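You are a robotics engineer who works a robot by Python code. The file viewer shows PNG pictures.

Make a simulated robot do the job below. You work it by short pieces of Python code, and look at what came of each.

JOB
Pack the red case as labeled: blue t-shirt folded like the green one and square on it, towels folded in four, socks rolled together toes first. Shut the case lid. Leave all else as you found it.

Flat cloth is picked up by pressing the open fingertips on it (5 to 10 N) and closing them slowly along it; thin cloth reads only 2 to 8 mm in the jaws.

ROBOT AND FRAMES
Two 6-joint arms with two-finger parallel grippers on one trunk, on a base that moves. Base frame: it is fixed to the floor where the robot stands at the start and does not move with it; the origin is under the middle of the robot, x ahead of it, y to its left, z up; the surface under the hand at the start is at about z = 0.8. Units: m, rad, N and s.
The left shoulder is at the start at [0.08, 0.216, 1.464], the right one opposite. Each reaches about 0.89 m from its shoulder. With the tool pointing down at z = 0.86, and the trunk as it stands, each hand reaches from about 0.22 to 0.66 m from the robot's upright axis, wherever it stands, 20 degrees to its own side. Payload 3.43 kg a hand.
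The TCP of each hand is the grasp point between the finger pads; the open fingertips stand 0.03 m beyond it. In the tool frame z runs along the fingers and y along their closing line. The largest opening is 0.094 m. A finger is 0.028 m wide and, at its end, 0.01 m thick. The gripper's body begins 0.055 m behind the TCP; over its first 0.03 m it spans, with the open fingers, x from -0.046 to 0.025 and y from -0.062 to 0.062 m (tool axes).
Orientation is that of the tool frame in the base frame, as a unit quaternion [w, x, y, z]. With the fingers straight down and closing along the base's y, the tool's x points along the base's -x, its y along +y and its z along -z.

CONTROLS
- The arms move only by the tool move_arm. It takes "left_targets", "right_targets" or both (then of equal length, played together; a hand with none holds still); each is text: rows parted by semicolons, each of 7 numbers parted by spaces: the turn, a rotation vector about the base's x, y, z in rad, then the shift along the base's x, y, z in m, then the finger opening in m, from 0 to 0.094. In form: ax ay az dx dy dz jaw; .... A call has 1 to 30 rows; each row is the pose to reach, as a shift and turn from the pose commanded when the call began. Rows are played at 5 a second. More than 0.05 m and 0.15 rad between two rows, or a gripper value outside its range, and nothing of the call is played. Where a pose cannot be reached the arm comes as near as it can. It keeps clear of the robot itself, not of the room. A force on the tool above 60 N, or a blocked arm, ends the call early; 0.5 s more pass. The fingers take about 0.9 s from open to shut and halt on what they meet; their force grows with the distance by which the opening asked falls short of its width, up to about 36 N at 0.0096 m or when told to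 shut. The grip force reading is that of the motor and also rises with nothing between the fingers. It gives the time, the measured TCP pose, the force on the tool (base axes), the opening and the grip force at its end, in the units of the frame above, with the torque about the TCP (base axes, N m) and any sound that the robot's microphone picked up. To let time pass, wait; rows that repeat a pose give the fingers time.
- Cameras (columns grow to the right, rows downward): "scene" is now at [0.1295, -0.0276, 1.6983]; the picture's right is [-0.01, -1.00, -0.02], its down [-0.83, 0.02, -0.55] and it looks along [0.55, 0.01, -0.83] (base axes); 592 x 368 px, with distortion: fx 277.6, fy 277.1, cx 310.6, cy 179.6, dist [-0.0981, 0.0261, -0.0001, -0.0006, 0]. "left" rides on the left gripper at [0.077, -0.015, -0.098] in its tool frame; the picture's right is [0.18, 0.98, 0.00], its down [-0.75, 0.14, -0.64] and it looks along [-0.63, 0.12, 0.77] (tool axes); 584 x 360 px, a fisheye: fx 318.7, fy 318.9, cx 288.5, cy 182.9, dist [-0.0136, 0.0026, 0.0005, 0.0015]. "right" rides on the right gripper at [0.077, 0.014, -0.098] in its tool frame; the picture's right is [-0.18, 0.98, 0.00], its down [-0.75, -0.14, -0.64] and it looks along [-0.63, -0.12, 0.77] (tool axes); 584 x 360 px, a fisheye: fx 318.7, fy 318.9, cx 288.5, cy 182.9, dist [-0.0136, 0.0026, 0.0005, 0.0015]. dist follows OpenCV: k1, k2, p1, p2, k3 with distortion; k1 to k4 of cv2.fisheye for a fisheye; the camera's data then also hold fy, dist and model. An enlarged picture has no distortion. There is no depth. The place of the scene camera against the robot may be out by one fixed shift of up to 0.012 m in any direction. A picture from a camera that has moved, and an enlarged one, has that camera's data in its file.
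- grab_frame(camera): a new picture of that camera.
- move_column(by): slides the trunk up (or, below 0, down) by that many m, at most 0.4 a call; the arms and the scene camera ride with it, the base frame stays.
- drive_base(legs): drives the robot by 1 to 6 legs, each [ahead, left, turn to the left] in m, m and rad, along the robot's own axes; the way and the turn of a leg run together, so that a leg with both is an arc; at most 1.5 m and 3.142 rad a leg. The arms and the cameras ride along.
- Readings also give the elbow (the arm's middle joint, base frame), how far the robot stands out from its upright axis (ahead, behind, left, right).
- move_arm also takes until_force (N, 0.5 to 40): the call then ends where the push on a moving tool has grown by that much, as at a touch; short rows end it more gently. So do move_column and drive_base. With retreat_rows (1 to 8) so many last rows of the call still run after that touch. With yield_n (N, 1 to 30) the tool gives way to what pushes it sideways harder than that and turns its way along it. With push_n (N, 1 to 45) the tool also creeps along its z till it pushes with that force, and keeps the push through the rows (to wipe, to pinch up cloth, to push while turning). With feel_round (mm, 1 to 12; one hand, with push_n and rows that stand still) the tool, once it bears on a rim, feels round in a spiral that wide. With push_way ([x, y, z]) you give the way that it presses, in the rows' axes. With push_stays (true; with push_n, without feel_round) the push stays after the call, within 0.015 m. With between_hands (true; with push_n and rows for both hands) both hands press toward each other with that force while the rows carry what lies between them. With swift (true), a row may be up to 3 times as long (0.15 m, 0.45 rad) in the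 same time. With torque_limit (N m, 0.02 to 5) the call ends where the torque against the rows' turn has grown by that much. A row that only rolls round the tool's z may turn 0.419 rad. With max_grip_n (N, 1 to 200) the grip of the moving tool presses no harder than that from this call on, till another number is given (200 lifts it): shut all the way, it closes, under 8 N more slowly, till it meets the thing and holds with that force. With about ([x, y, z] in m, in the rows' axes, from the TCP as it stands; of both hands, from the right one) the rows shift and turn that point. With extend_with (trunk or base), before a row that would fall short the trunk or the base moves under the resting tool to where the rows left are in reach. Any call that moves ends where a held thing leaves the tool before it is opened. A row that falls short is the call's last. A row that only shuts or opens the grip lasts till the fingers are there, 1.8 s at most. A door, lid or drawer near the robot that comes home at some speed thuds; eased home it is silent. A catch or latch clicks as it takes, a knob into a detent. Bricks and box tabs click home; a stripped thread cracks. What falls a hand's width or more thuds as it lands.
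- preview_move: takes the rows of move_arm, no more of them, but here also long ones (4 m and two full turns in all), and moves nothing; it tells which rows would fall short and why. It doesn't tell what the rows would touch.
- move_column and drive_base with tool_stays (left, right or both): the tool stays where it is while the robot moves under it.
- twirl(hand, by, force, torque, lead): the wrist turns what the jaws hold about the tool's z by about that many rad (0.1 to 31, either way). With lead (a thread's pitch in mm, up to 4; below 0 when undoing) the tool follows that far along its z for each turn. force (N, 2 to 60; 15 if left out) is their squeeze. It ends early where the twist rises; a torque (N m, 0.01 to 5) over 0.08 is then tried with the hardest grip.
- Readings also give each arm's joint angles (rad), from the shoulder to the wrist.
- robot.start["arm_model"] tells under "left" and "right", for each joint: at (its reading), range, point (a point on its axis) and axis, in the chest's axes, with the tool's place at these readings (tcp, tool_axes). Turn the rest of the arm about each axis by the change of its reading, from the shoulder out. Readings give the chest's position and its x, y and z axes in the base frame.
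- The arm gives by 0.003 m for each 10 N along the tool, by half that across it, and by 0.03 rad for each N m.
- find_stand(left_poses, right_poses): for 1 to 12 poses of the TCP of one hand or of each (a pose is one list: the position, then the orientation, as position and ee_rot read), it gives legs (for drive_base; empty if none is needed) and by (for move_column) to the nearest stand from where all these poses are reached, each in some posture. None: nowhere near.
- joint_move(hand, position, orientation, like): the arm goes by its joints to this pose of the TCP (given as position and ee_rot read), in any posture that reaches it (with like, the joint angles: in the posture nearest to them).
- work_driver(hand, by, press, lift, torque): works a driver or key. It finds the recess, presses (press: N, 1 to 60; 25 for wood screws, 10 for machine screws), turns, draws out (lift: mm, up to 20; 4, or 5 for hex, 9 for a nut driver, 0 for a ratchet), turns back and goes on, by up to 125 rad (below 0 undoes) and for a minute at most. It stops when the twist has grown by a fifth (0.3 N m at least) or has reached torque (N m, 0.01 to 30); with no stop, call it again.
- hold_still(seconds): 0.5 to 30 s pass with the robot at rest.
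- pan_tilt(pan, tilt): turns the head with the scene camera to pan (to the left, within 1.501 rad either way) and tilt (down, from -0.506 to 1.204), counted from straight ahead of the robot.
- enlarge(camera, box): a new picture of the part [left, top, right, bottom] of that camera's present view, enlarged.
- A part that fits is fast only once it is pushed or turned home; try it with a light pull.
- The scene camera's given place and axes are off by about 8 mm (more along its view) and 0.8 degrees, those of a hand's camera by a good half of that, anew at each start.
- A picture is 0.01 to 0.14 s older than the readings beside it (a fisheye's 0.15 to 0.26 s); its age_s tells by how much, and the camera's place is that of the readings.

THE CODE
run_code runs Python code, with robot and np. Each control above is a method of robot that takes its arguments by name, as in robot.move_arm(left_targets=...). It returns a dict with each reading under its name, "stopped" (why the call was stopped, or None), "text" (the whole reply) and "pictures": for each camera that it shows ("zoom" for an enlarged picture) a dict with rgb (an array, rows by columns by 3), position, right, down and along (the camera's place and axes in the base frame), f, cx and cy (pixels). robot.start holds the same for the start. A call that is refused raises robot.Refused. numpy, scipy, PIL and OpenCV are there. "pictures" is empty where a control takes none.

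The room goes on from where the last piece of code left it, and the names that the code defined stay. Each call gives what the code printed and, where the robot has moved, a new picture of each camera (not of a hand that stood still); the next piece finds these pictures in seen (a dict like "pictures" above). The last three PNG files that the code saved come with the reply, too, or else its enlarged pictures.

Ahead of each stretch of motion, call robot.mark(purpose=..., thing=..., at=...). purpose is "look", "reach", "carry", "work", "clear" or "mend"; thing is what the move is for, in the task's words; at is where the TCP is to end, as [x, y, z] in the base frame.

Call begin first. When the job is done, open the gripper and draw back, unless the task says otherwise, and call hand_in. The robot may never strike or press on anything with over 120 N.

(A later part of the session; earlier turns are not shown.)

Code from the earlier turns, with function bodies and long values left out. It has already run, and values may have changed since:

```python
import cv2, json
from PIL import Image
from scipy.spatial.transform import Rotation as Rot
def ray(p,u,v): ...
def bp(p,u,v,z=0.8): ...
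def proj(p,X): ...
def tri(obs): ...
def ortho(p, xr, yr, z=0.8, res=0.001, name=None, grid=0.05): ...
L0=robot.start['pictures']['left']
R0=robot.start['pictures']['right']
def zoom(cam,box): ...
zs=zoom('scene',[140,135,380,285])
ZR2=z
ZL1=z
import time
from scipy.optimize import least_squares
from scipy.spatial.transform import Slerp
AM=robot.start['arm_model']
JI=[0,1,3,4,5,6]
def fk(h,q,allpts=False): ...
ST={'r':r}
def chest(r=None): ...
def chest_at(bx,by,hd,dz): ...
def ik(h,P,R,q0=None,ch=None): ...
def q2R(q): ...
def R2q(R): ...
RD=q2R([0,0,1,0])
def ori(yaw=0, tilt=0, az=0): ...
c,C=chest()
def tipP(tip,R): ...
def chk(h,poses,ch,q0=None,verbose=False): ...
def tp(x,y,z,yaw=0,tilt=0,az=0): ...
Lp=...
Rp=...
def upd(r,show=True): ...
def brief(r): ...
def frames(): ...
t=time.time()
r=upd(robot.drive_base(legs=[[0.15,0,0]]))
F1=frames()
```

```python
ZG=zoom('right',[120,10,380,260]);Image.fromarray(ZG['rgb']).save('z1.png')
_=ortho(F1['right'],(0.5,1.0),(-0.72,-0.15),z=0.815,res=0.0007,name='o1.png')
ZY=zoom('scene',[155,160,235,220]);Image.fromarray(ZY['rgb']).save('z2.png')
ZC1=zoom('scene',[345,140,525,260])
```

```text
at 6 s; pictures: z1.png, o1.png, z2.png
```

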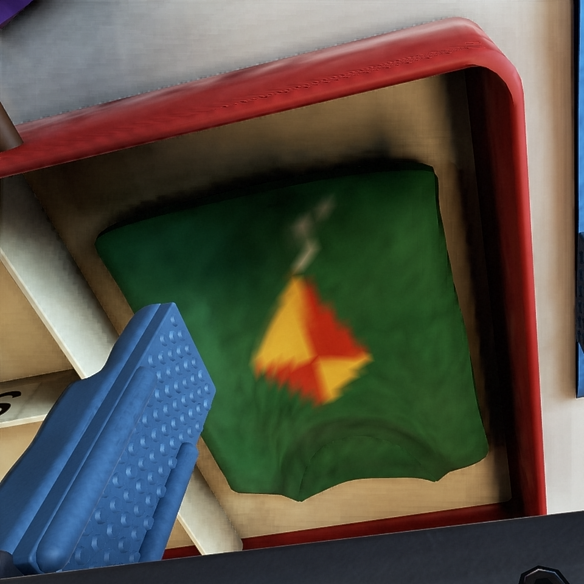

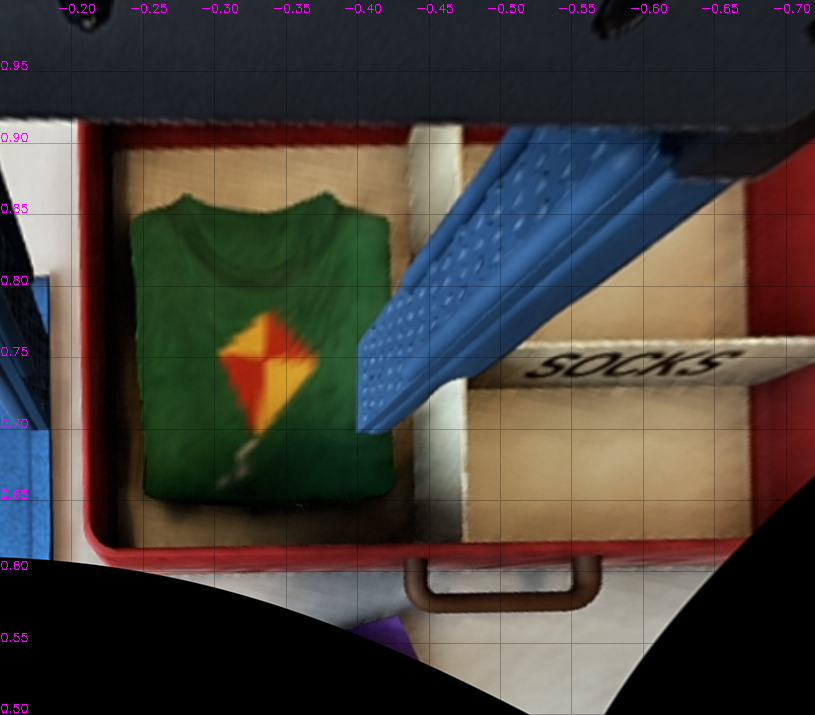

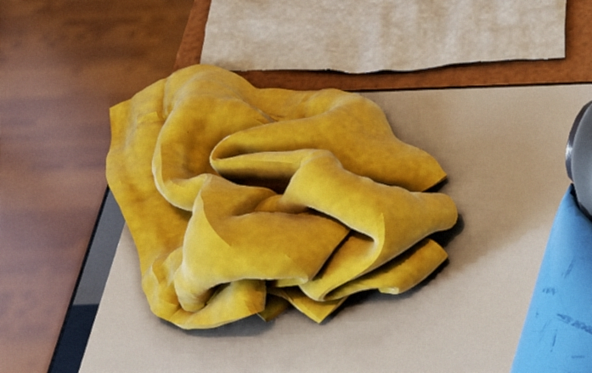

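```python
print('kite tip',tri([(ZR2,283,270),(ZG,298,273)]))
print('kite mid',tri([(ZR2,298,347),(ZG,315,356)]))
print('kite left',tri([(ZR2,366,349),(ZG,373,358)]))
print('kite right',tri([(ZR2,218,358),(ZG,251,362)]))
Image.fromarray(ZC1['rgb']).save('z1.png')
ZL2=zoom('left',[440,0,584,180]);Image.fromarray(ZL2['rgb']).save('z2.png')
ZLID1=zoom('scene',[350,55,530,175]);Image.fromarray(ZLID1['rgb']).save('z3.png')
```

```text
kite tip (array([ 0.6926, -0.3272,  0.8198]), [0.0004184079331437945, 0.00041840793314387053])
kite mid (array([ 0.7447, -0.3323,  0.8191]), [3.551686614300664e-05, 3.551686614289881e-05])
kite left (array([ 0.7531, -0.3007,  0.8183]), [0.0007654204376074897, 0.000765420437607583])
kite right (array([ 0.7379, -0.3679,  0.8252]), [0.0006196576473951388, 0.0006196576473952222])
at 6 s; pictures: z1.png, z2.png, z3.png
```

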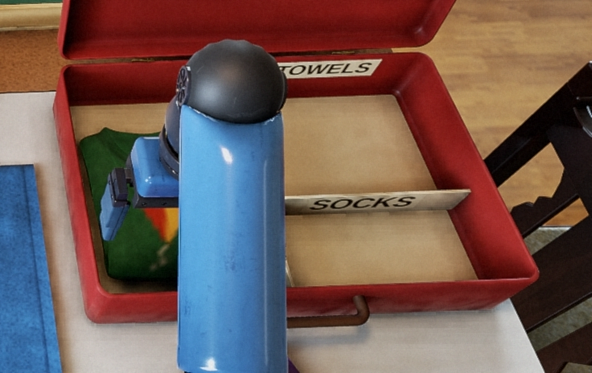

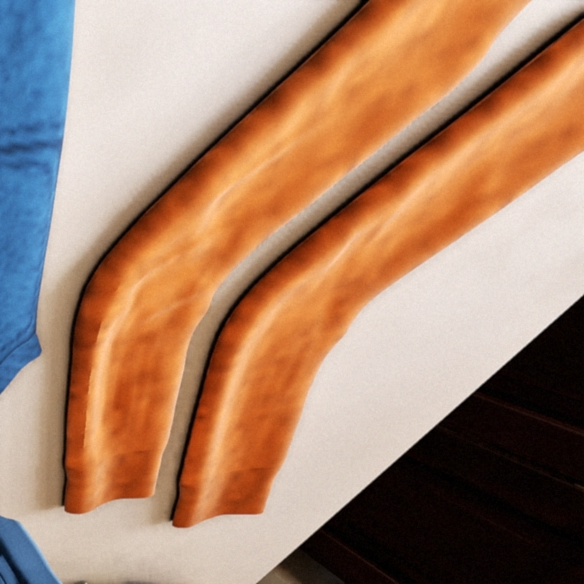

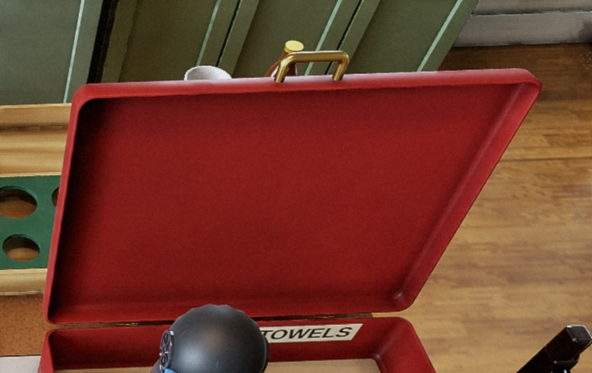

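```python
from scipy.interpolate import PchipInterpolator
def cur(h):
    r=ST['r'];return np.array(r[h+'_position']),q2R(r[h+'_ee_rot'])
JAW={'left':0.094,'right':0.094}
def sample(h,wps,n=None,step=0.035,astep=0.12,ease=True,start=None):
    # wps: list of (P,R,jaw); smooth path from the present pose; returns function of s in 0..1 and its length in rows
    P0,R0_=start[:2] if start else cur(h)
    Ps=[P0]+[np.array(w[0],float) for w in wps];Rs=[R0_]+[w[1] for w in wps];Js=[start[2] if start else JAW[h]]+[w[2] for w in wps]
    d=[max(np.linalg.norm(Ps[i+1]-Ps[i])/step,Rot.from_matrix(Rs[i+1]@Rs[i].T).magnitude()/astep,0.3) for i in range(len(wps))]
    T=np.r_[0,np.cumsum(d)];L=T[-1];T=T/L
    fp=PchipInterpolator(T,np.array(Ps)) if len(T)>2 else (lambda s:Ps[0]+(Ps[1]-Ps[0])*s)
    fr=Slerp(T,Rot.from_matrix(Rs))
    return (lambda s:(np.array(fp(s)),fr(min(max(s,0),1)).as_matrix(),float(np.interp(s,T,Js)))),L
def easef(u): return 0.5*u+0.5*(3*u*u-2*u**3)
def plan(left=None,right=None,n=None,step=0.035,astep=0.115,ease=True):
    fs={h:sample(h,w,step=step,astep=astep) for h,w in (('left',left),('right',right)) if w}
    N=n or max(1,int(np.ceil(max(v[1] for v in fs.values()))))
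    while True:
        out={h:[f(easef((i+1)/N) if ease else (i+1)/N) for i in range(N)] for h,(f,L) in fs.items()}
        ok=True
        for h,ps in out.items():
            q=[cur(h)]+[p[:2] for p in ps]
            for a,b in zip(q,q[1:]):
                if np.linalg.norm(a[0]-b[0])>0.048 or Rot.from_matrix(a[1]@b[1].T).magnitude()>0.145: ok=False
        if ok: return out
        N+=1
def rows(h,ps):
    P0,R0_=cur(h)
    return '; '.join(' '.join('%.5f'%v for v in np.r_[Rot.from_matrix(R@R0_.T).as_rotvec(),P-P0,min(max(j,0),0.094)]) for P,R,j in ps)
def prev(pl):
    pl={h:(ps if len(ps)<=30 else [ps[int(i)] for i in np.linspace(0,len(ps)-1,30)]) for h,ps in pl.items()}
    q=robot.preview_move(**{h+'_targets':rows(h,ps) for h,ps in pl.items()});print('PREVIEW',q['text']);return q
def play(pl,show=True,**kw):
    N=len(next(iter(pl.values())));k=int(np.ceil(N/30));m=int(np.ceil(N/k))
    for i in range(0,N,m):
        r=robot.move_arm(**{h+'_targets':rows(h,ps[i:i+m]) for h,ps in pl.items()},**kw)
        upd(r,False)
        for h,ps in pl.items(): JAW[h]=ps[i:i+m][-1][2]
        if r['stopped']: break
    if show: brief(r)
    return r
def W(x,y,z,yaw=0,tilt=0,az=0,j=0.0):
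    P,R=tp(x,y,z,yaw,tilt,az);return (P,R,j)
pl=plan(left=[W(.412,.142,.845,-90,j=.036)],right=[W(.57,-.20,.94,-45,j=.06),W(.507,-.160,.845,-90,j=.036)])
print(len(pl['left']));q=prev(pl);print(q.keys())
```

```text
14
PREVIEW every row is in reach
dict_keys(['stopped', 'text', 'every row is in reach', 'pictures'])
at 6 s; pictures: scene
```

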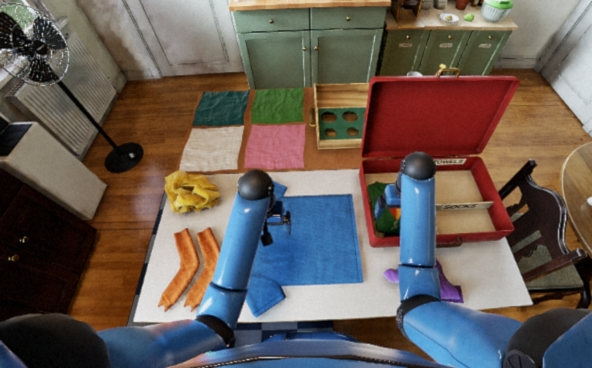

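```python
robot.mark(purpose='reach',thing='blue t-shirt, near sleeve and hem corner',at=[0.412,0.142,0.875])
r=play(pl);F2=frames()
_=ortho(F2['left'],(0.33,0.55),(0.02,0.26),z=0.804,res=0.0004,name='o1.png',grid=0.02)
_=ortho(F2['right'],(0.42,0.64),(-0.28,-0.04),z=0.804,res=0.0004,name='o2.png',grid=0.02)
```

```text
t=9.9 stop=None
 l p=[0.4096 0.1431 0.8753] tip=[0.4095 0.1431 0.8453] F=[0.9, 1.3, 1.6] w=0.0359 g=0.1 q=[-0.31 -0.48  0.    2.02  0.01 -1.52 -1.26]
 r p=[ 0.5044 -0.1586  0.8756] tip=[ 0.5044 -0.1587  0.8456] F=[0.6, 0.1, 1.1] w=0.0348 g=0.1 q=[-0.28 -0.22  0.    1.84 -0.02 -1.62  1.84]
  > left joints allow a turn about the tool's z of: [1.745, -4.189]
  > right joints allow a turn about the tool's z of: [1.222, -4.712]
at 10 s; pictures: scene, right, left, o1.png, o2.png
```

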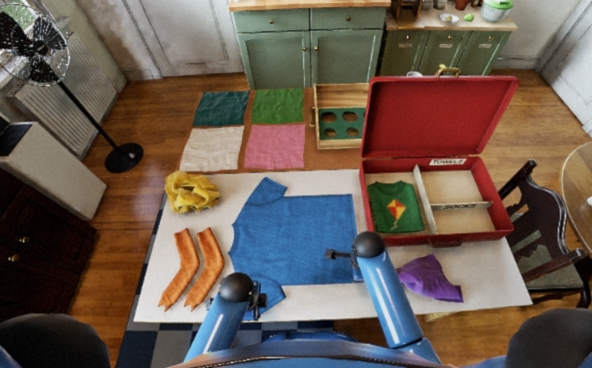

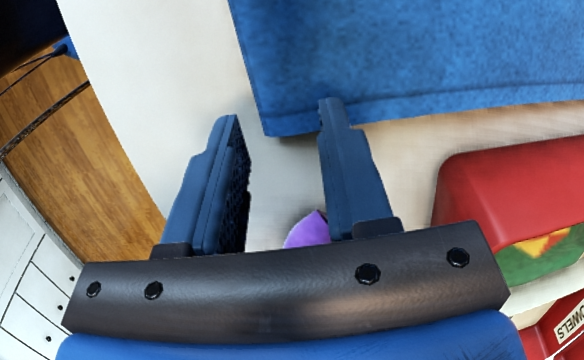

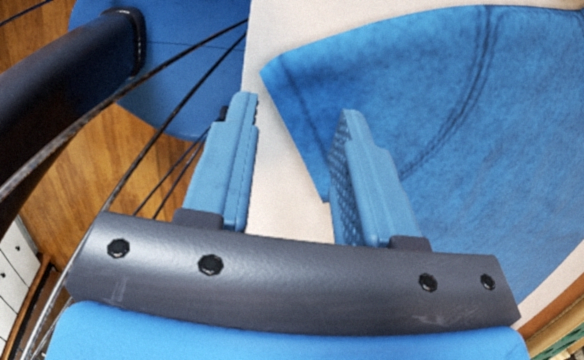

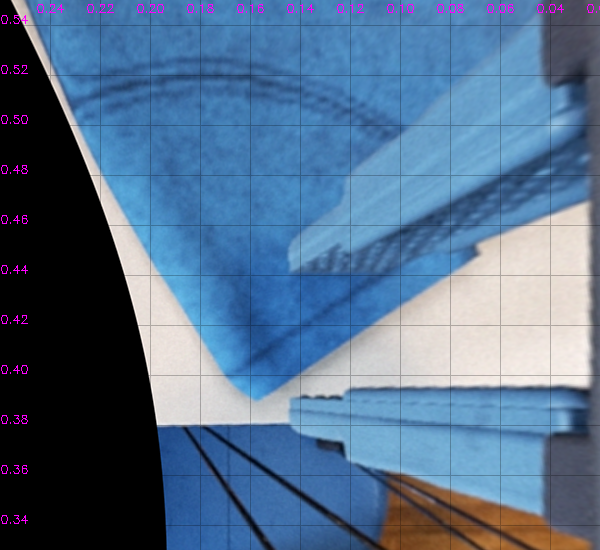

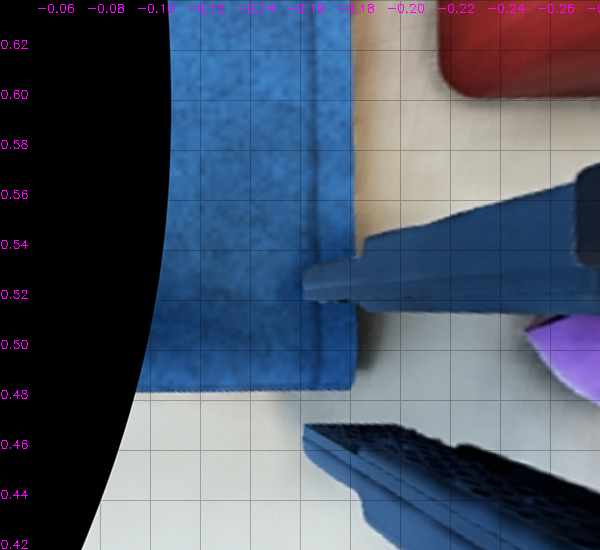

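```python
ZC2=zoom('scene',[350,140,525,260]);Image.fromarray(ZC2['rgb']).save('z1.png')
ZSH2=zoom('scene',[150,160,380,325]);Image.fromarray(ZSH2['rgb']).save('z2.png')
ZP2=zoom('scene',[390,245,475,310]);Image.fromarray(ZP2['rgb']).save('z3.png')
views=[('left',L0),('right',R0),('left',F1['left']),('right',F1['right']),('left',F2['left']),('right',F2['right']),('scene',zs),('scene',ZSH2),('left',ZL1)]
xr=(0.36,0.92);yr=(-0.22,0.50);res=0.001
sift=cv2.SIFT_create(contrastThreshold=0.01)
def feats(p):
    im=ortho(p,xr,yr,z=0.804,res=res,grid=0);g=cv2.cvtColor(im,cv2.COLOR_RGB2GRAY).astype(np.float32)
    g2=cv2.GaussianBlur(g,(0,0),1.2)-cv2.GaussianBlur(g,(0,0),6)
    return g2,im
G=[feats(p) for _,p in views]
M=[]
for i in range(len(views)):
  for j in range(i+1,len(views)):
    a,b=G[i][0],G[j][0];n=0
    for r0 in range(45,a.shape[0]-45,25):
      for c0 in range(45,a.shape[1]-45,25):
        T=a[r0-22:r0+23,c0-22:c0+23]
        if (G[i][1][r0-30:r0+30,c0-30:c0+30].sum(2)==0).any() or T.std()<0.6: continue
        Sx=b[r0-42:r0+43,c0-42:c0+43]
        cc=cv2.matchTemplate(Sx,T,cv2.TM_CCOEFF_NORMED);_,mx,_,(u,v)=cv2.minMaxLoc(cc)
        if mx<0.6 or u in(0,40) or v in (0,40): continue
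        c2=cc.copy();cv2.circle(c2,(u,v),4,-1,-1)
        if c2.max()>mx-0.18: continue
        du=0.5*(cc[v,u-1]-cc[v,u+1])/(cc[v,u-1]-2*mx+cc[v,u+1]);dv=0.5*(cc[v-1,u]-cc[v+1,u])/(cc[v-1,u]-2*mx+cc[v+1,u])
        Xa=[xr[1]-r0*res,yr[1]-c0*res,0.804];Xb=[xr[1]-(r0+v-20+dv)*res,yr[1]-(c0+u-20+du)*res,0.804]
        if Xa[1]>0.27: continue
        M.append((i,j,Xa,Xb));n+=1
    if n: print(i,j,n,np.median([np.array(m[3])-m[2] for m in M[-n:]],0))
```

```text
0 1 27 [ 0.005  -0.0002  0.    ]
0 2 33 [0.0012 0.0004 0.    ]
0 3 5 [ 0.0049 -0.0003  0.    ]
0 4 38 [0.0094 0.0056 0.    ]
0 5 3 [0.0045 0.0023 0.    ]
0 6 21 [-0.0029 -0.0035  0.    ]
0 7 61 [ 0.0008 -0.0042  0.    ]
0 8 76 [0.0006 0.0007 0.    ]
1 2 43 [-0.0046  0.001   0.    ]
1 3 22 [-0.0004  0.001   0.    ]
1 4 17 [0.004  0.0062 0.    ]
1 6 54 [-0.0084 -0.0018  0.    ]
1 7 69 [-0.0056 -0.0027  0.    ]
1 8 18 [-0.0043  0.0009  0.    ]
2 3 27 [ 0.0037 -0.0007  0.    ]
2 4 20 [0.0087 0.0054 0.    ]
2 5 5 [0.0046 0.0026 0.    ]
2 6 55 [-0.006  -0.0029  0.    ]
2 7 92 [-0.0022 -0.0048  0.    ]
2 8 31 [-0.0004  0.0004  0.    ]
3 4 9 [0.0033 0.0073 0.    ]
3 5 2 [0.0027 0.0037 0.    ]
3 6 54 [-0.0107 -0.0017  0.    ]
3 7 54 [-0.0068 -0.0014  0.    ]
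3 8 4 [-0.004   0.0007  0.    ]
4 6 10 [-0.0141 -0.0104  0.    ]
4 7 37 [-0.0089 -0.01    0.    ]
4 8 38 [-0.0089 -0.0049  0.    ]
5 6 5 [-0.0093 -0.0014  0.    ]
5 7 1 [-0.0078 -0.0013  0.    ]
6 7 95 [0.0037 0.0004 0.    ]
6 8 10 [0.0046 0.0043 0.    ]
7 8 55 [0.0001 0.0051 0.    ]
at 10 s; pictures: z1.png, z2.png, z3.png
```

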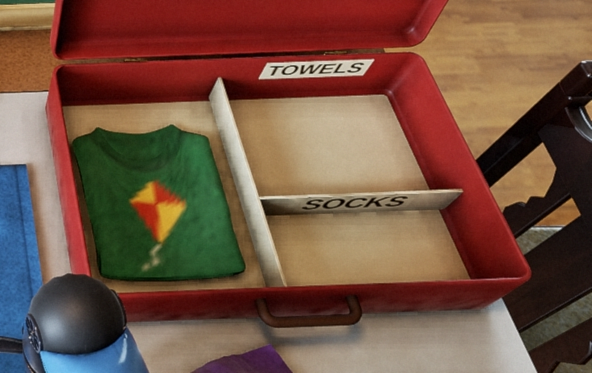

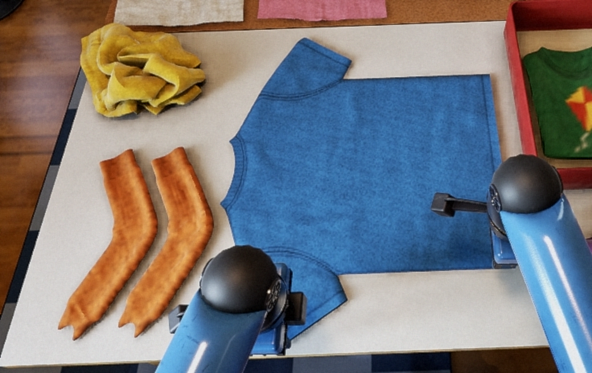

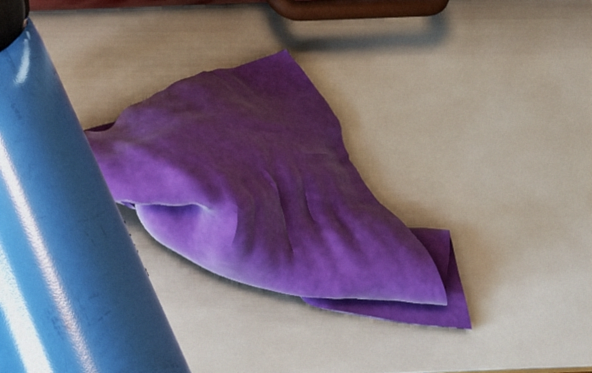

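```python
CAL={c:np.zeros(6) for c in ['left','right','scene']}
def cal(p,c,v=None):
    v=CAL[c] if v is None else v
    R=np.array([p['right'],p['down'],p['along']]).T
    R2=R@Rot.from_rotvec(v[3:]).as_matrix()
    q=dict(p);q['position']=np.array(p['position'])+R@v[:3];q['right'],q['down'],q['along']=R2.T
    return q
def camdirs(p,X):
    R=np.array([p['right'],p['down'],p['along']]);d=(np.array(X)-p['position'])@R.T;return d/np.linalg.norm(d,axis=-1,keepdims=True)
pairs={}
for i,j,Xa,Xb in M: pairs.setdefault((i,j),[]).append((Xa,Xb))
PD={k:(camdirs(views[k[0]][1],[a for a,b in v]),camdirs(views[k[1]][1],[b for a,b in v])) for k,v in pairs.items()}
def hit(p,d,z):
    R=np.array([p['right'],p['down'],p['along']]);D=d@R;return p['position']+D*((z-p['position'][2])/D[:,2])[:,None]
def resid(x,zfix=None):
    V={'left':x[:6],'right':x[6:12],'scene':x[12:18]};z=x[18] if zfix is None else zfix;out=[]
    for (i,j),(da,db) in PD.items():
        a=hit(cal(views[i][1],views[i][0],V[views[i][0]]),da,z);b=hit(cal(views[j][1],views[j][0],V[views[j][0]]),db,z)
        out.append(((a-b)[:,:2]/0.001/np.sqrt(max(len(da)/8,1))).ravel())
    pri=np.r_[x[:3]/0.003,x[3:6]/0.005,x[6:9]/0.003,x[9:12]/0.005,x[12:15]/0.007,x[15:18]/0.009,(x[18]-0.804)/0.004]
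    return np.r_[np.concatenate(out),pri]
s=least_squares(resid,np.r_[np.zeros(18),0.804],loss='soft_l1',x_scale=0.001)
print(s.x.reshape(-1)[:18].reshape(3,6),s.x[18],np.median(np.abs(s.fun)),np.median(np.abs(resid(np.r_[np.zeros(18),0.804]))))
CAL={'left':s.x[:6],'right':s.x[6:12],'scene':s.x[12:18]}
_=ortho(cal(F2['left'],'left'),(0.33,0.55),(0.02,0.26),z=s.x[18],res=0.0004,name='o1.png',grid=0.02)
_=ortho(cal(F2['right'],'right'),(0.42,0.64),(-0.28,-0.04),z=s.x[18],res=0.0004,name='o2.png',grid=0.02)
_=ortho(cal(ZSH2,'scene'),(0.35,0.95),(-0.25,0.55),z=s.x[18],res=0.0008,name='o3.png')
```

```text
[[-0.0022  0.0026  0.0036 -0.0093 -0.0006  0.0022]
 [ 0.0037  0.0004  0.0017 -0.0073 -0.0027 -0.0019]
 [ 0.0046  0.001  -0.0158  0.012  -0.0061  0.0025]] 0.8049695399190772 0.11338023753507463 1.1567331650766985
at 10 s; pictures: o1.png, o2.png, o3.png
```

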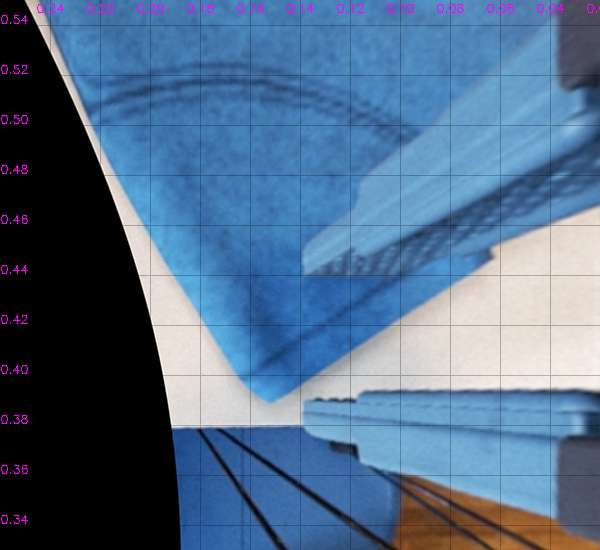

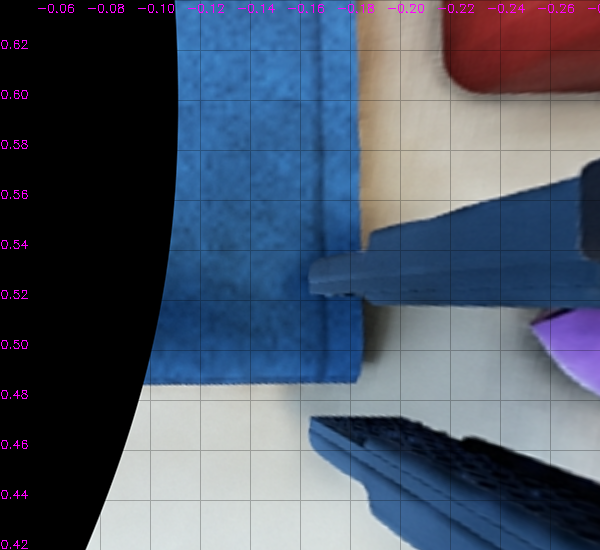

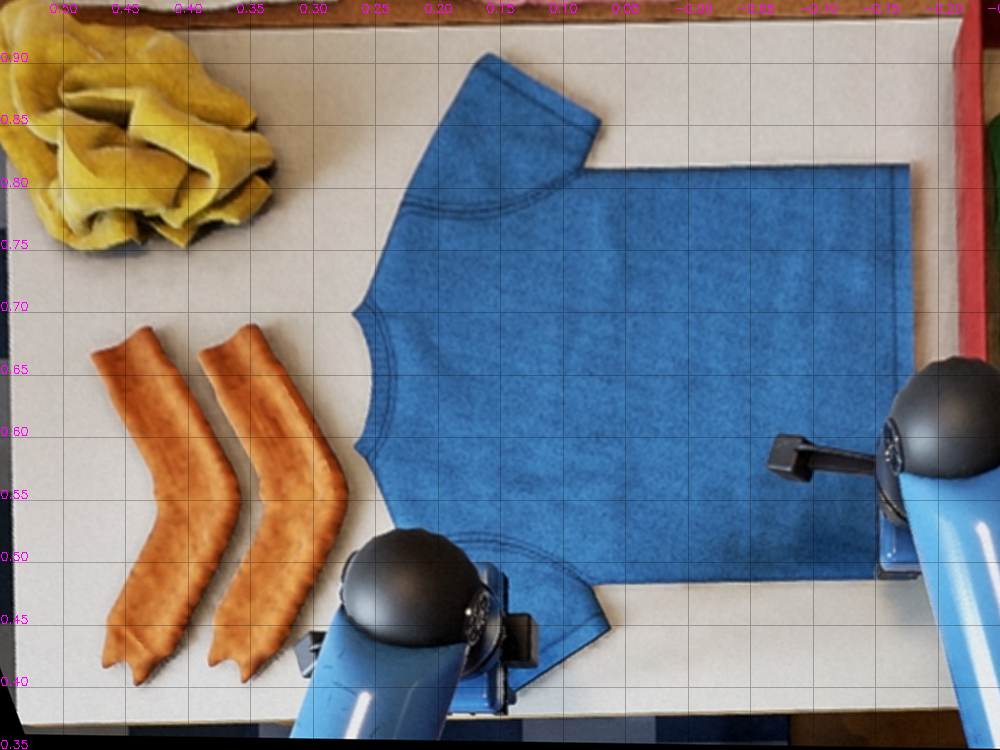

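```python
def frames():
    return {c:cal(robot.grab_frame(camera=c)['pictures'][c],c) for c in ['scene','left','right']}
def zoom(cam,box): return cal(robot.enlarge(camera=cam,box=[int(b) for b in box])['pictures']['zoom'],cam)
def still(hs,n,j=None): return {h:[cur(h)+(JAW[h] if j is None else j,)]*n for h in hs}
robot.mark(purpose='reach',thing='blue t-shirt, near sleeve and hem corner',at=[0.418,0.152,0.833])
r=play(plan(left=[W(.418,.152,.811,-90,j=.036)],right=[W(.512,-.162,.811,-90,j=.036)],n=3))
t=time.time()
r=play(still(['left','right'],5),push_n=7);print(time.time()-t)
```

```text
t=11.0 stop=None
 l p=[0.4178 0.152  0.8403] tip=[0.4179 0.1518 0.8103] F=[0.4, 0.9, -0.3] w=0.0359 g=0.0 q=[-0.25 -0.46  0.    1.89  0.02 -1.42 -1.32]
 r p=[ 0.5122 -0.1624  0.841 ] tip=[ 0.5122 -0.1624  0.811 ] F=[-0.5, -0.3, 1.5] w=0.0348 g=0.1 q=[-0.25 -0.19  0.    1.71 -0.02 -1.52  1.82]
  > left joints allow a turn about the tool's z of: [1.745, -4.189]
  > right joints allow a turn about the tool's z of: [1.222, -4.712]
t=12.4 stop=None
 l p=[0.4179 0.1522 0.833 ] tip=[0.418 0.152 0.803] F=[-0.3, -0.1, 2.2] w=0.0359 g=0.1 q=[-0.25 -0.45  0.    1.86  0.02 -1.4  -1.32]
 r p=[ 0.5122 -0.162   0.8358] tip=[ 0.5122 -0.1621  0.8058] F=[-0.5, -1.2, 1.4] w=0.0348 g=0.1 q=[-0.26 -0.19  0.    1.69 -0.02 -1.5   1.82]
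  > left joints allow a turn about the tool's z of: [1.745, -4.189]
  > right joints allow a turn about the tool's z of: [1.222, -4.712]
12.14557433128357
at 12 s; pictures: scene, right, left
```

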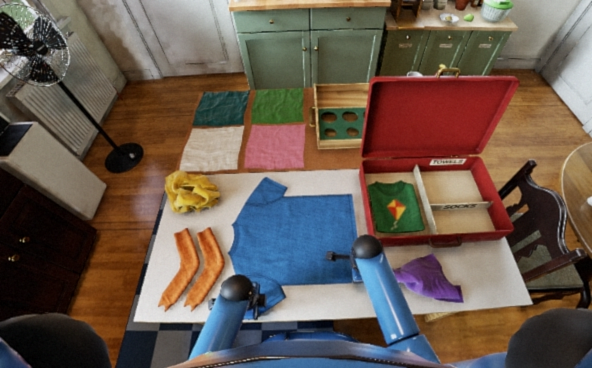

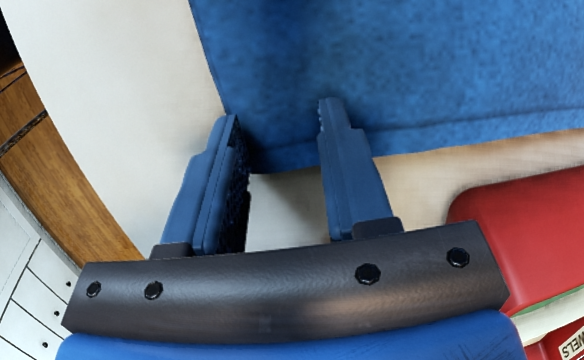

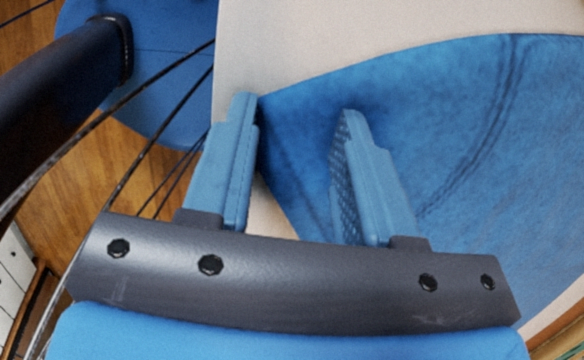

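```python
r=play(still(['left','right'],6),push_n=7);print(r['text'])
```

```text
t=13.8 stop=None
 l p=[0.4179 0.152  0.8323] tip=[0.4181 0.1518 0.8023] F=[-0.1, 2.3, 7.9] w=0.0359 g=0.2 q=[-0.25 -0.45  0.    1.86  0.02 -1.39 -1.32]
 r p=[ 0.5118 -0.1619  0.8321] tip=[ 0.5119 -0.1619  0.8021] F=[-0.3, -2.3, 6.5] w=0.0348 g=0.1 q=[-0.26 -0.19  0.    1.68 -0.02 -1.48  1.82]
  > left joints allow a turn about the tool's z of: [1.745, -4.189]
  > right joints allow a turn about the tool's z of: [1.222, -4.712]
time: 13.8
left_position: [0.4179, 0.152, 0.8323]
left_ee_rot: [0.004, 0.707, 0.707, 0.0]
left_contact_force: [-0.1, 2.3, 7.9]
left_mean force: [-0.83, 1.85, 5.82]
left_torque: [0.03, 0.09, 0.1]
left_width: 0.0359
left_finger_force: 0.2
left_joint angles: [-0.251, -0.449, 0.0, 1.857, 0.017, -1.389, -1.321]
left_elbow: [0.111, 0.246, 1.121]
right_position: [0.5118, -0.1619, 0.8321]
right_ee_rot: [0.002, 0.706, 0.708, 0.001]
right_contact_force: [-0.3, -2.3, 6.5]
right_mean force: [-0.39, -1.06, 3.04]
right_torque: [0.07, -0.05, -0.04]
right_width: 0.0348
right_finger_force: 0.1
right_joint angles: [-0.257, -0.187, 0.0, 1.679, -0.019, -1.485, 1.824]
right_elbow: [0.199, -0.224, 1.101]
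left joints allow a turn about the tool's z of: [1.745, -4.189]
right joints allow a turn about the tool's z of: [1.222, -4.712]
trunk travel left (down, up): [-0.795, 0.045]
robot x, y, heading: [0.148, -0.0031, -0.004]
stands out: [0.41, 0.36, 0.3, 0.32]
chest position: [0.1618, -0.023, 1.4674]
chest axes: [[1.0, -0.0026, -0.0083], [0.0027, 0.9999, 0.0155], [0.0083, -0.0155, 0.9998]]
head pan, tilt: [-0.012, 0.974]
at 14 s; pictures: scene, right
```

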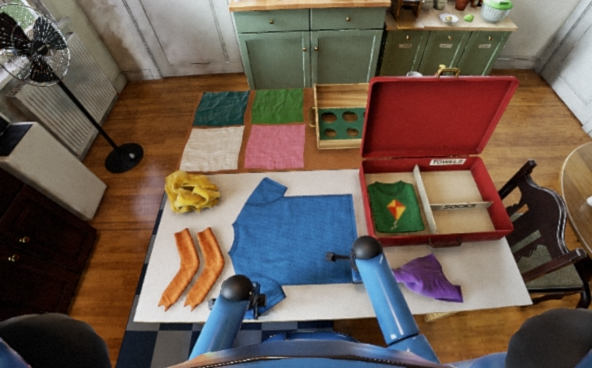

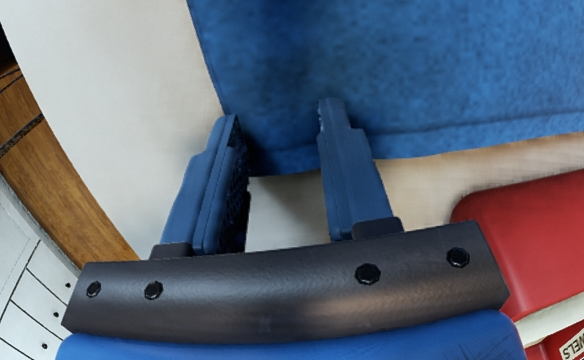

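```python
def closing(h,shift,n=7):
    P,R=cur(h);j0=JAW[h]
    return [(P+np.array(shift)*min((i+1)/n,1),R,j0*max(1-(i+1)/n,0)) for i in range(n+1)]
robot.mark(purpose='work',thing='blue t-shirt: pinch the near side',at=[0.433,0.152,0.832])
r=play({h:closing(h,[0.015,0,0]) for h in ['left','right']},push_n=7)
```

```text
t=15.6 stop=None
 l p=[0.4321 0.1517 0.8325] tip=[0.4321 0.1517 0.8025] F=[-1.8, -0.4, 9.0] w=0.0033 g=35.7 q=[-0.24 -0.41  0.    1.83  0.02 -1.41 -1.33]
 r p=[ 0.5255 -0.162   0.8323] tip=[ 0.5256 -0.1618  0.8023] F=[-1.7, -0.4, 7.7] w=0.0041 g=36.3 q=[-0.24 -0.15  0.    1.65 -0.01 -1.49  1.8 ]
  > left joints allow a turn about the tool's z of: [1.571, -4.189]
  > right joints allow a turn about the tool's z of: [1.222, -4.712]
at 16 s; pictures: scene, right, left
```

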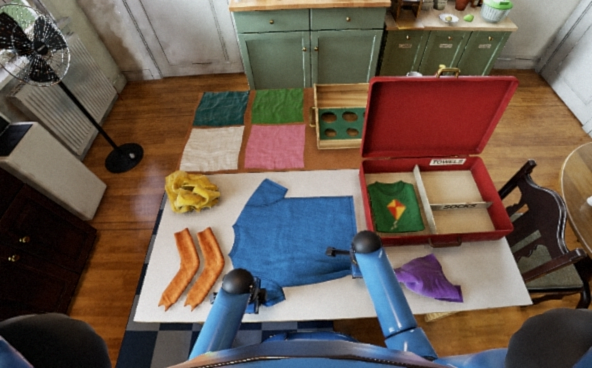

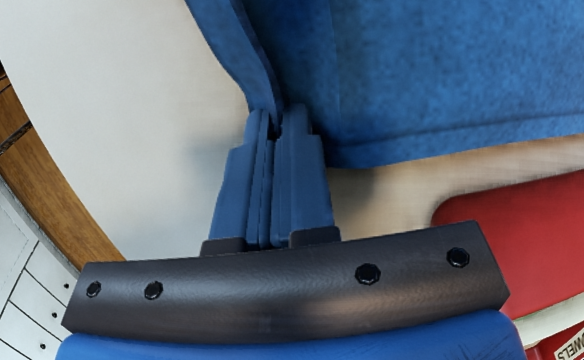

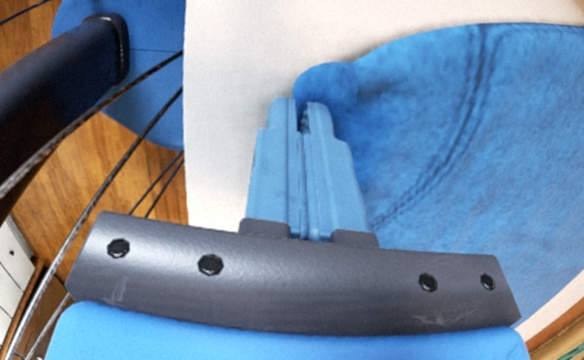

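```python
def arc(xf,R_,y,a0,a1,n,yaw,tilt1,sgn=1,z0=0.803,kz=0.92,zend=0.014,back=0.008):
    out=[]
    for i in range(n):
        a=a0+(a1-a0)*easef((i+1)/n);u=a/180;s,c=np.sin(np.radians(a)),np.cos(np.radians(a))
        x=xf-sgn*(R_*c+back*u*u);z=z0+kz*R_*s+zend*min(1,u*2)*(1-0.7*s)
        out.append(W(x,y,z,yaw,tilt1*u,180 if sgn>0 else 0,0.0))
    return out
robot.mark(purpose='work',thing='blue t-shirt: fold the near side in',at=[0.69,0.152,0.843])
pl={'left':arc(.560,.126,.152,0,100,9,-90,35),'right':arc(.5645,.037,-.162,0,100,9,-90,35)}
pl2={'left':arc(.560,.126,.152,100,180,8,-90,35),'right':arc(.5645,.037,-.162,100,180,8,-90,35)}
q=prev({h:pl[h]+pl2[h] for h in pl})
if 'every row is in reach' in q['text']: r=play(pl)
z=zoom('scene',[200,170,400,320]);Image.fromarray(z['rgb']).save('z1.png')
```

```text
PREVIEW left hand would fall short: row 6, 7, 8, 9, 10, 11, 12, 15, 16, 17 (row 6: joint 5 at its end (1 is at the shoulder); short by 0.011 m and 0.017 rad; no clear posture reaches the last pose from here; it does with the base 0.2 m ahead and 0.0 to the left; with extend_with the robot looks for a place from which the rows are in reach)
at 16 s; pictures: scene, z1.png
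```

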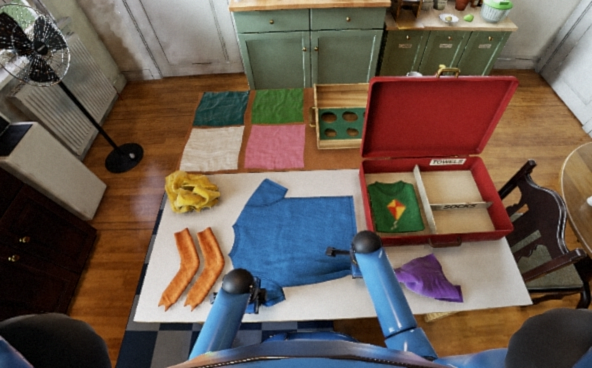

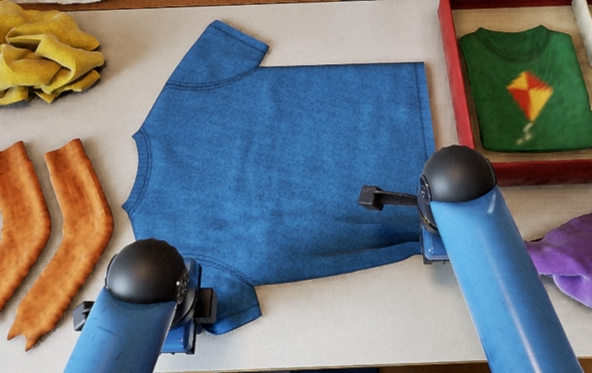

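```python
def arc(xf,R_,y,a0,a1,n,yaw,tilt1,sgn=1,z0=0.803,kz=0.92,zend=0.014,back=0.008,u0=0.56):
    out=[]
    for i in range(n):
        a=a0+(a1-a0)*easef((i+1)/n);u=a/180;s,c=np.sin(np.radians(a)),np.cos(np.radians(a))
        x=xf-sgn*(R_*c+back*u*u);z=z0+kz*R_*s+zend*min(1,u*2)*(1-0.7*s)
        out.append(W(x,y,z,yaw,tilt1*max(0,(u-u0)/(1-u0)),180 if sgn>0 else 0,0.0))
    return out
pl={'left':arc(.560,.126,.152,0,100,9,-90,30),'right':arc(.5645,.037,-.162,0,100,9,-90,30)}
q=prev(pl)
if 'every row is in reach' in q['text']: r=play(pl)
z=zoom('scene',[200,170,400,320]);Image.fromarray(z['rgb']).save('z1.png')
```

```text
PREVIEW every row is in reach
t=18.3 stop=None
 l p=[0.58   0.1519 0.9488] tip=[0.58   0.1519 0.9188] F=[0.3, 1.3, -0.2] w=0.0033 g=36.2 q=[-0.13 -0.03  0.    1.88  0.02 -1.83 -1.43]
 r p=[ 0.5705 -0.1623  0.869 ] tip=[ 0.5703 -0.1623  0.839 ] F=[-0.7, -0.6, -0.1] w=0.0041 g=36.4 q=[-0.21 -0.04  0.    1.66 -0.02 -1.61  1.78]
  > left joints allow a turn about the tool's z of: [1.571, -4.363]
  > right joints allow a turn about the tool's z of: [1.222, -4.712]
at 19 s; pictures: scene, right, left, z1.png
```

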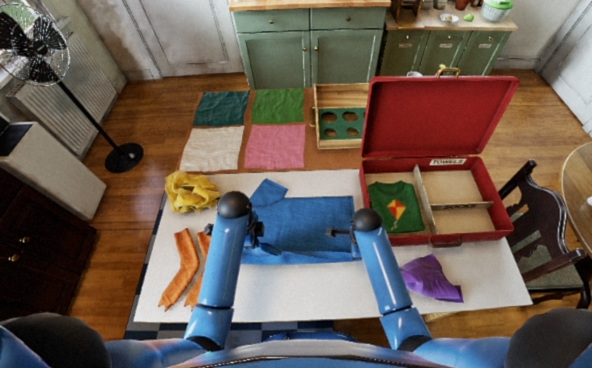

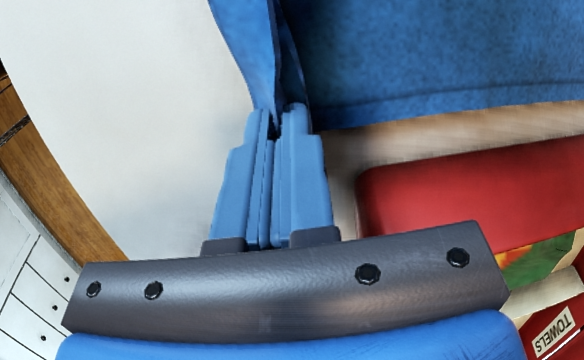

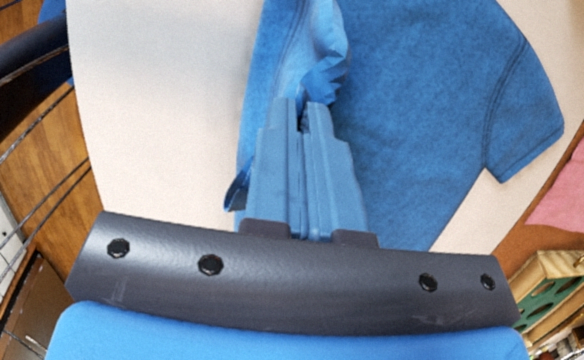

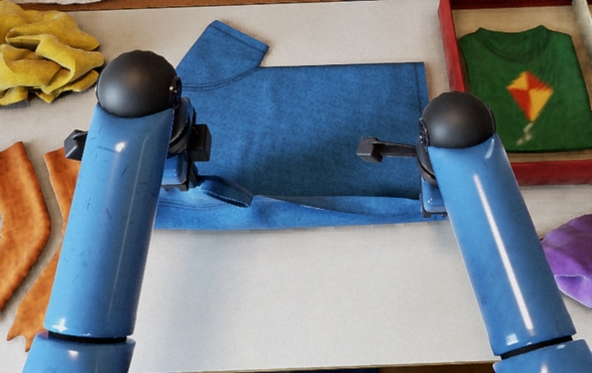

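```python
r=upd(robot.drive_base(legs=[[0.065,0,0]],tool_stays='both'));print(r['robot x, y, heading'])
pl={'left':arc(.560,.126,.152,100,180,8,-90,28),'right':arc(.5645,.037,-.162,100,180,8,-90,28)}
q=prev(pl)
if 'every row is in reach' in q['text']: r=play(pl)
z=zoom('scene',[190,180,400,340]);_=ortho(z,(0.45,0.95),(-0.25,0.35),z=0.807,res=0.0008,name='o1.png')
```

```text
t=20.8 stop=None
 l p=[0.5783 0.1521 0.9497] tip=[0.5783 0.1521 0.9197] F=[-0.1, 1.6, 1.1] w=0.0033 g=36.2 q=[-0.16 -0.21  0.    2.05  0.02 -1.83 -1.4 ]
 r p=[ 0.5685 -0.1621  0.8691] tip=[ 0.5684 -0.1621  0.8391] F=[0.3, -0.4, 1.1] w=0.0041 g=36.3 q=[-0.26 -0.22  0.    1.82 -0.02 -1.61  1.84]
[0.21, 0.0018, -0.002]
PREVIEW every row is in reach
t=24.2 stop=None
 l p=[0.6924 0.1516 0.8441] tip=[0.6784 0.1515 0.8176] F=[-3.3, -0.2, 1.5] w=0.0033 g=36.1 q=[-0.09  0.47  0.    0.79  0.06 -1.74 -1.48]
 r p=[ 0.6079 -0.1618  0.8439] tip=[ 0.5938 -0.1618  0.8174] F=[-0.8, 0.9, 1.5] w=0.0037 g=36.0 q=[-0.18  0.18  0.    1.24  0.07 -1.89  1.75]
  > left joints allow a turn about the tool's z of: [1.571, -4.363]
  > right joints allow a turn about the tool's z of: [1.222, -4.712]
at 25 s; pictures: scene, right, left, o1.png
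```

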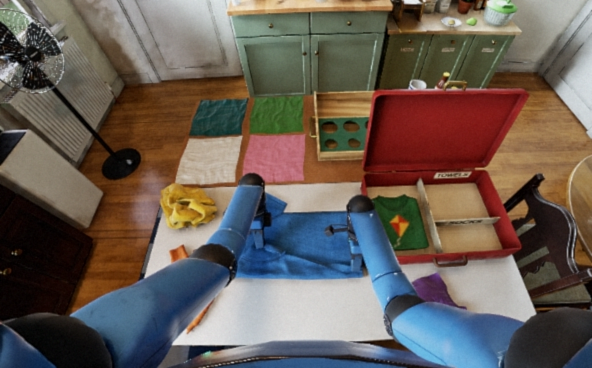

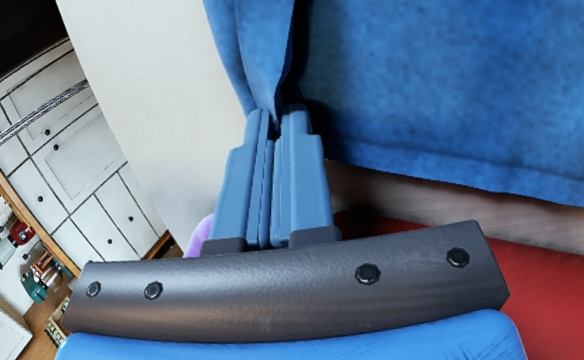

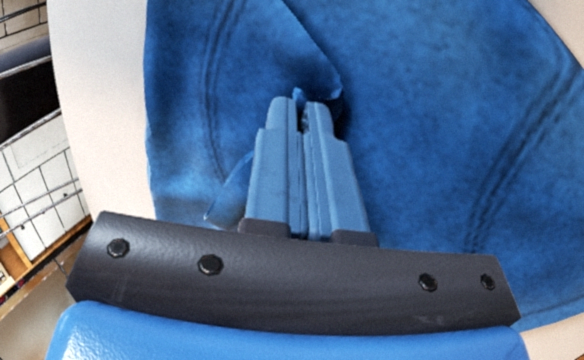

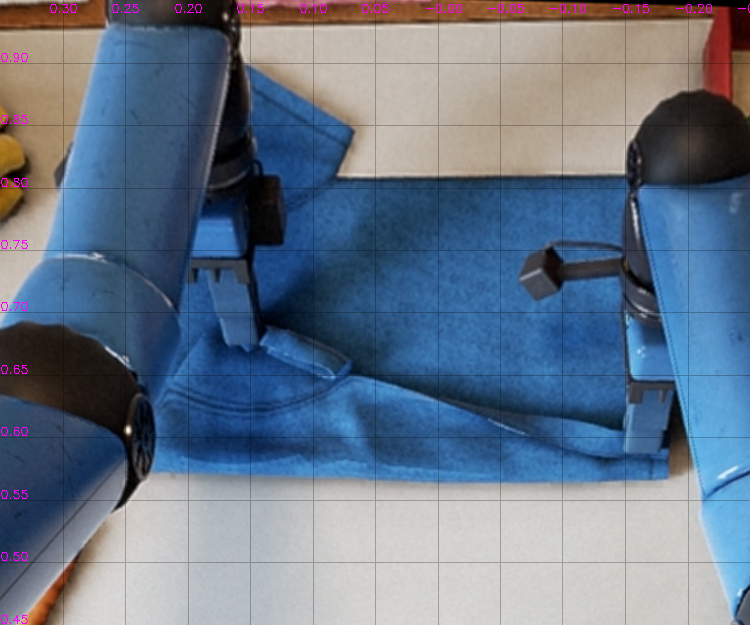

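```python
robot.mark(purpose='clear',thing='blue t-shirt',at=[0.78,0.158,0.9])
pl=plan(left=[W(.686,.152,.818,-90,26,180,.026),W(.72,.152,.823,-90,15,180,.03),W(.76,.157,.87,-90,0,180,.036)],
        right=[W(.602,-.162,.817,-90,26,180,.026),W(.64,-.162,.821,-90,15,180,.03),W(.74,-.157,.87,-90,0,180,.036)],n=4)
def seq(h,wps,ns):
    out=[];st=cur(h)+(JAW[h],)
    for w,n in zip(wps,ns):
        f,_=sample(h,[w],start=st);out+=[f((i+1)/n) for i in range(n)];st=w
    return out
pl={'left':seq('left',[W(.686,.152,.818,-90,26,180,.026),W(.72,.152,.823,-90,15,180,.03),W(.76,.157,.87,-90,0,180,.036)],[3,3,4]),
    'right':seq('right',[W(.602,-.162,.817,-90,26,180,.026),W(.64,-.162,.821,-90,15,180,.03),W(.74,-.157,.87,-90,0,180,.036)],[3,3,4])}
q=prev(pl)
if 'every row is in reach' in q['text']: r=play(pl)
z=zoom('scene',[190,180,400,340]);_=ortho(z,(0.45,0.95),(-0.25,0.35),z=0.807,res=0.0008,name='o1.png')
```

```text
PREVIEW every row is in reach
t=27.5 stop=None
 l p=[0.7593 0.1564 0.9002] tip=[0.7593 0.1565 0.8702] F=[-0.5, 0.9, -1.5] w=0.0363 g=0.0 q=[-0.09  0.29  0.    1.33  0.01 -1.61 -1.48]
 r p=[ 0.7393 -0.158   0.8995] tip=[ 0.7392 -0.158   0.8695] F=[0.3, 0.2, 1.5] w=0.0359 g=0.1 q=[-0.17  0.24  0.    1.4  -0.02 -1.64  1.74]
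  > left joints allow a turn about the tool's z of: [1.571, -4.363]
  > right joints allow a turn about the tool's z of: [1.222, -4.712]
at 28 s; pictures: scene, right, left, o1.png
```

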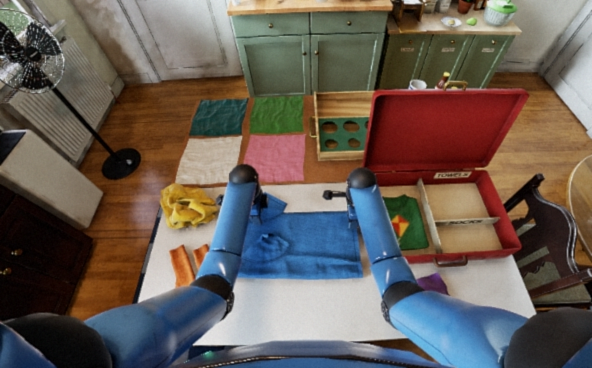

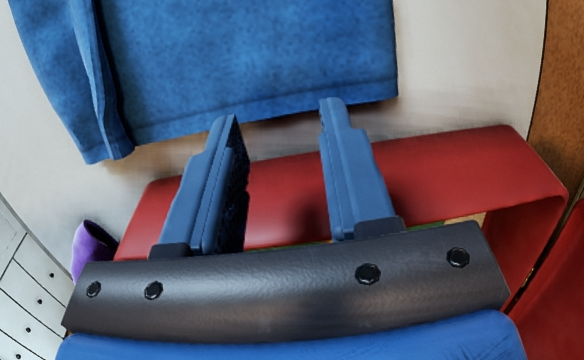

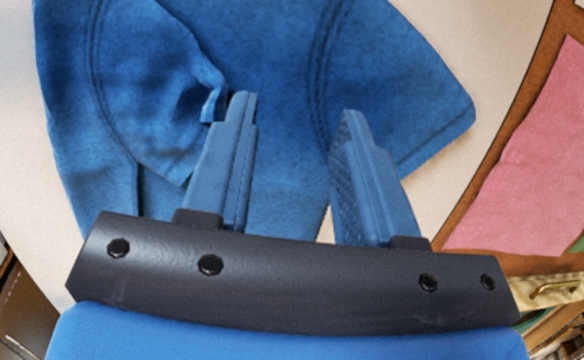

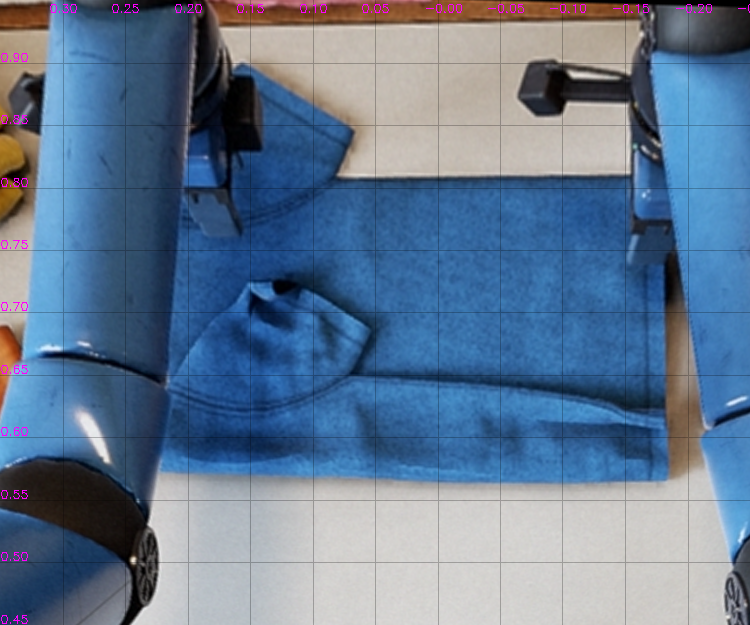

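```python
F=frames()
_=ortho(F['left'],(0.53,0.94),(0.0,0.28),z=0.805,res=0.0006,name='o1.png',grid=0.02)
_=ortho(F['right'],(0.53,0.94),(-0.26,0.0),z=0.805,res=0.0006,name='o2.png',grid=0.02)
z=zoom('right',[0,20,180,180]);Image.fromarray(z['rgb']).save('z1.png')
```

```text
at 28 s; pictures: o1.png, o2.png, z1.png
```

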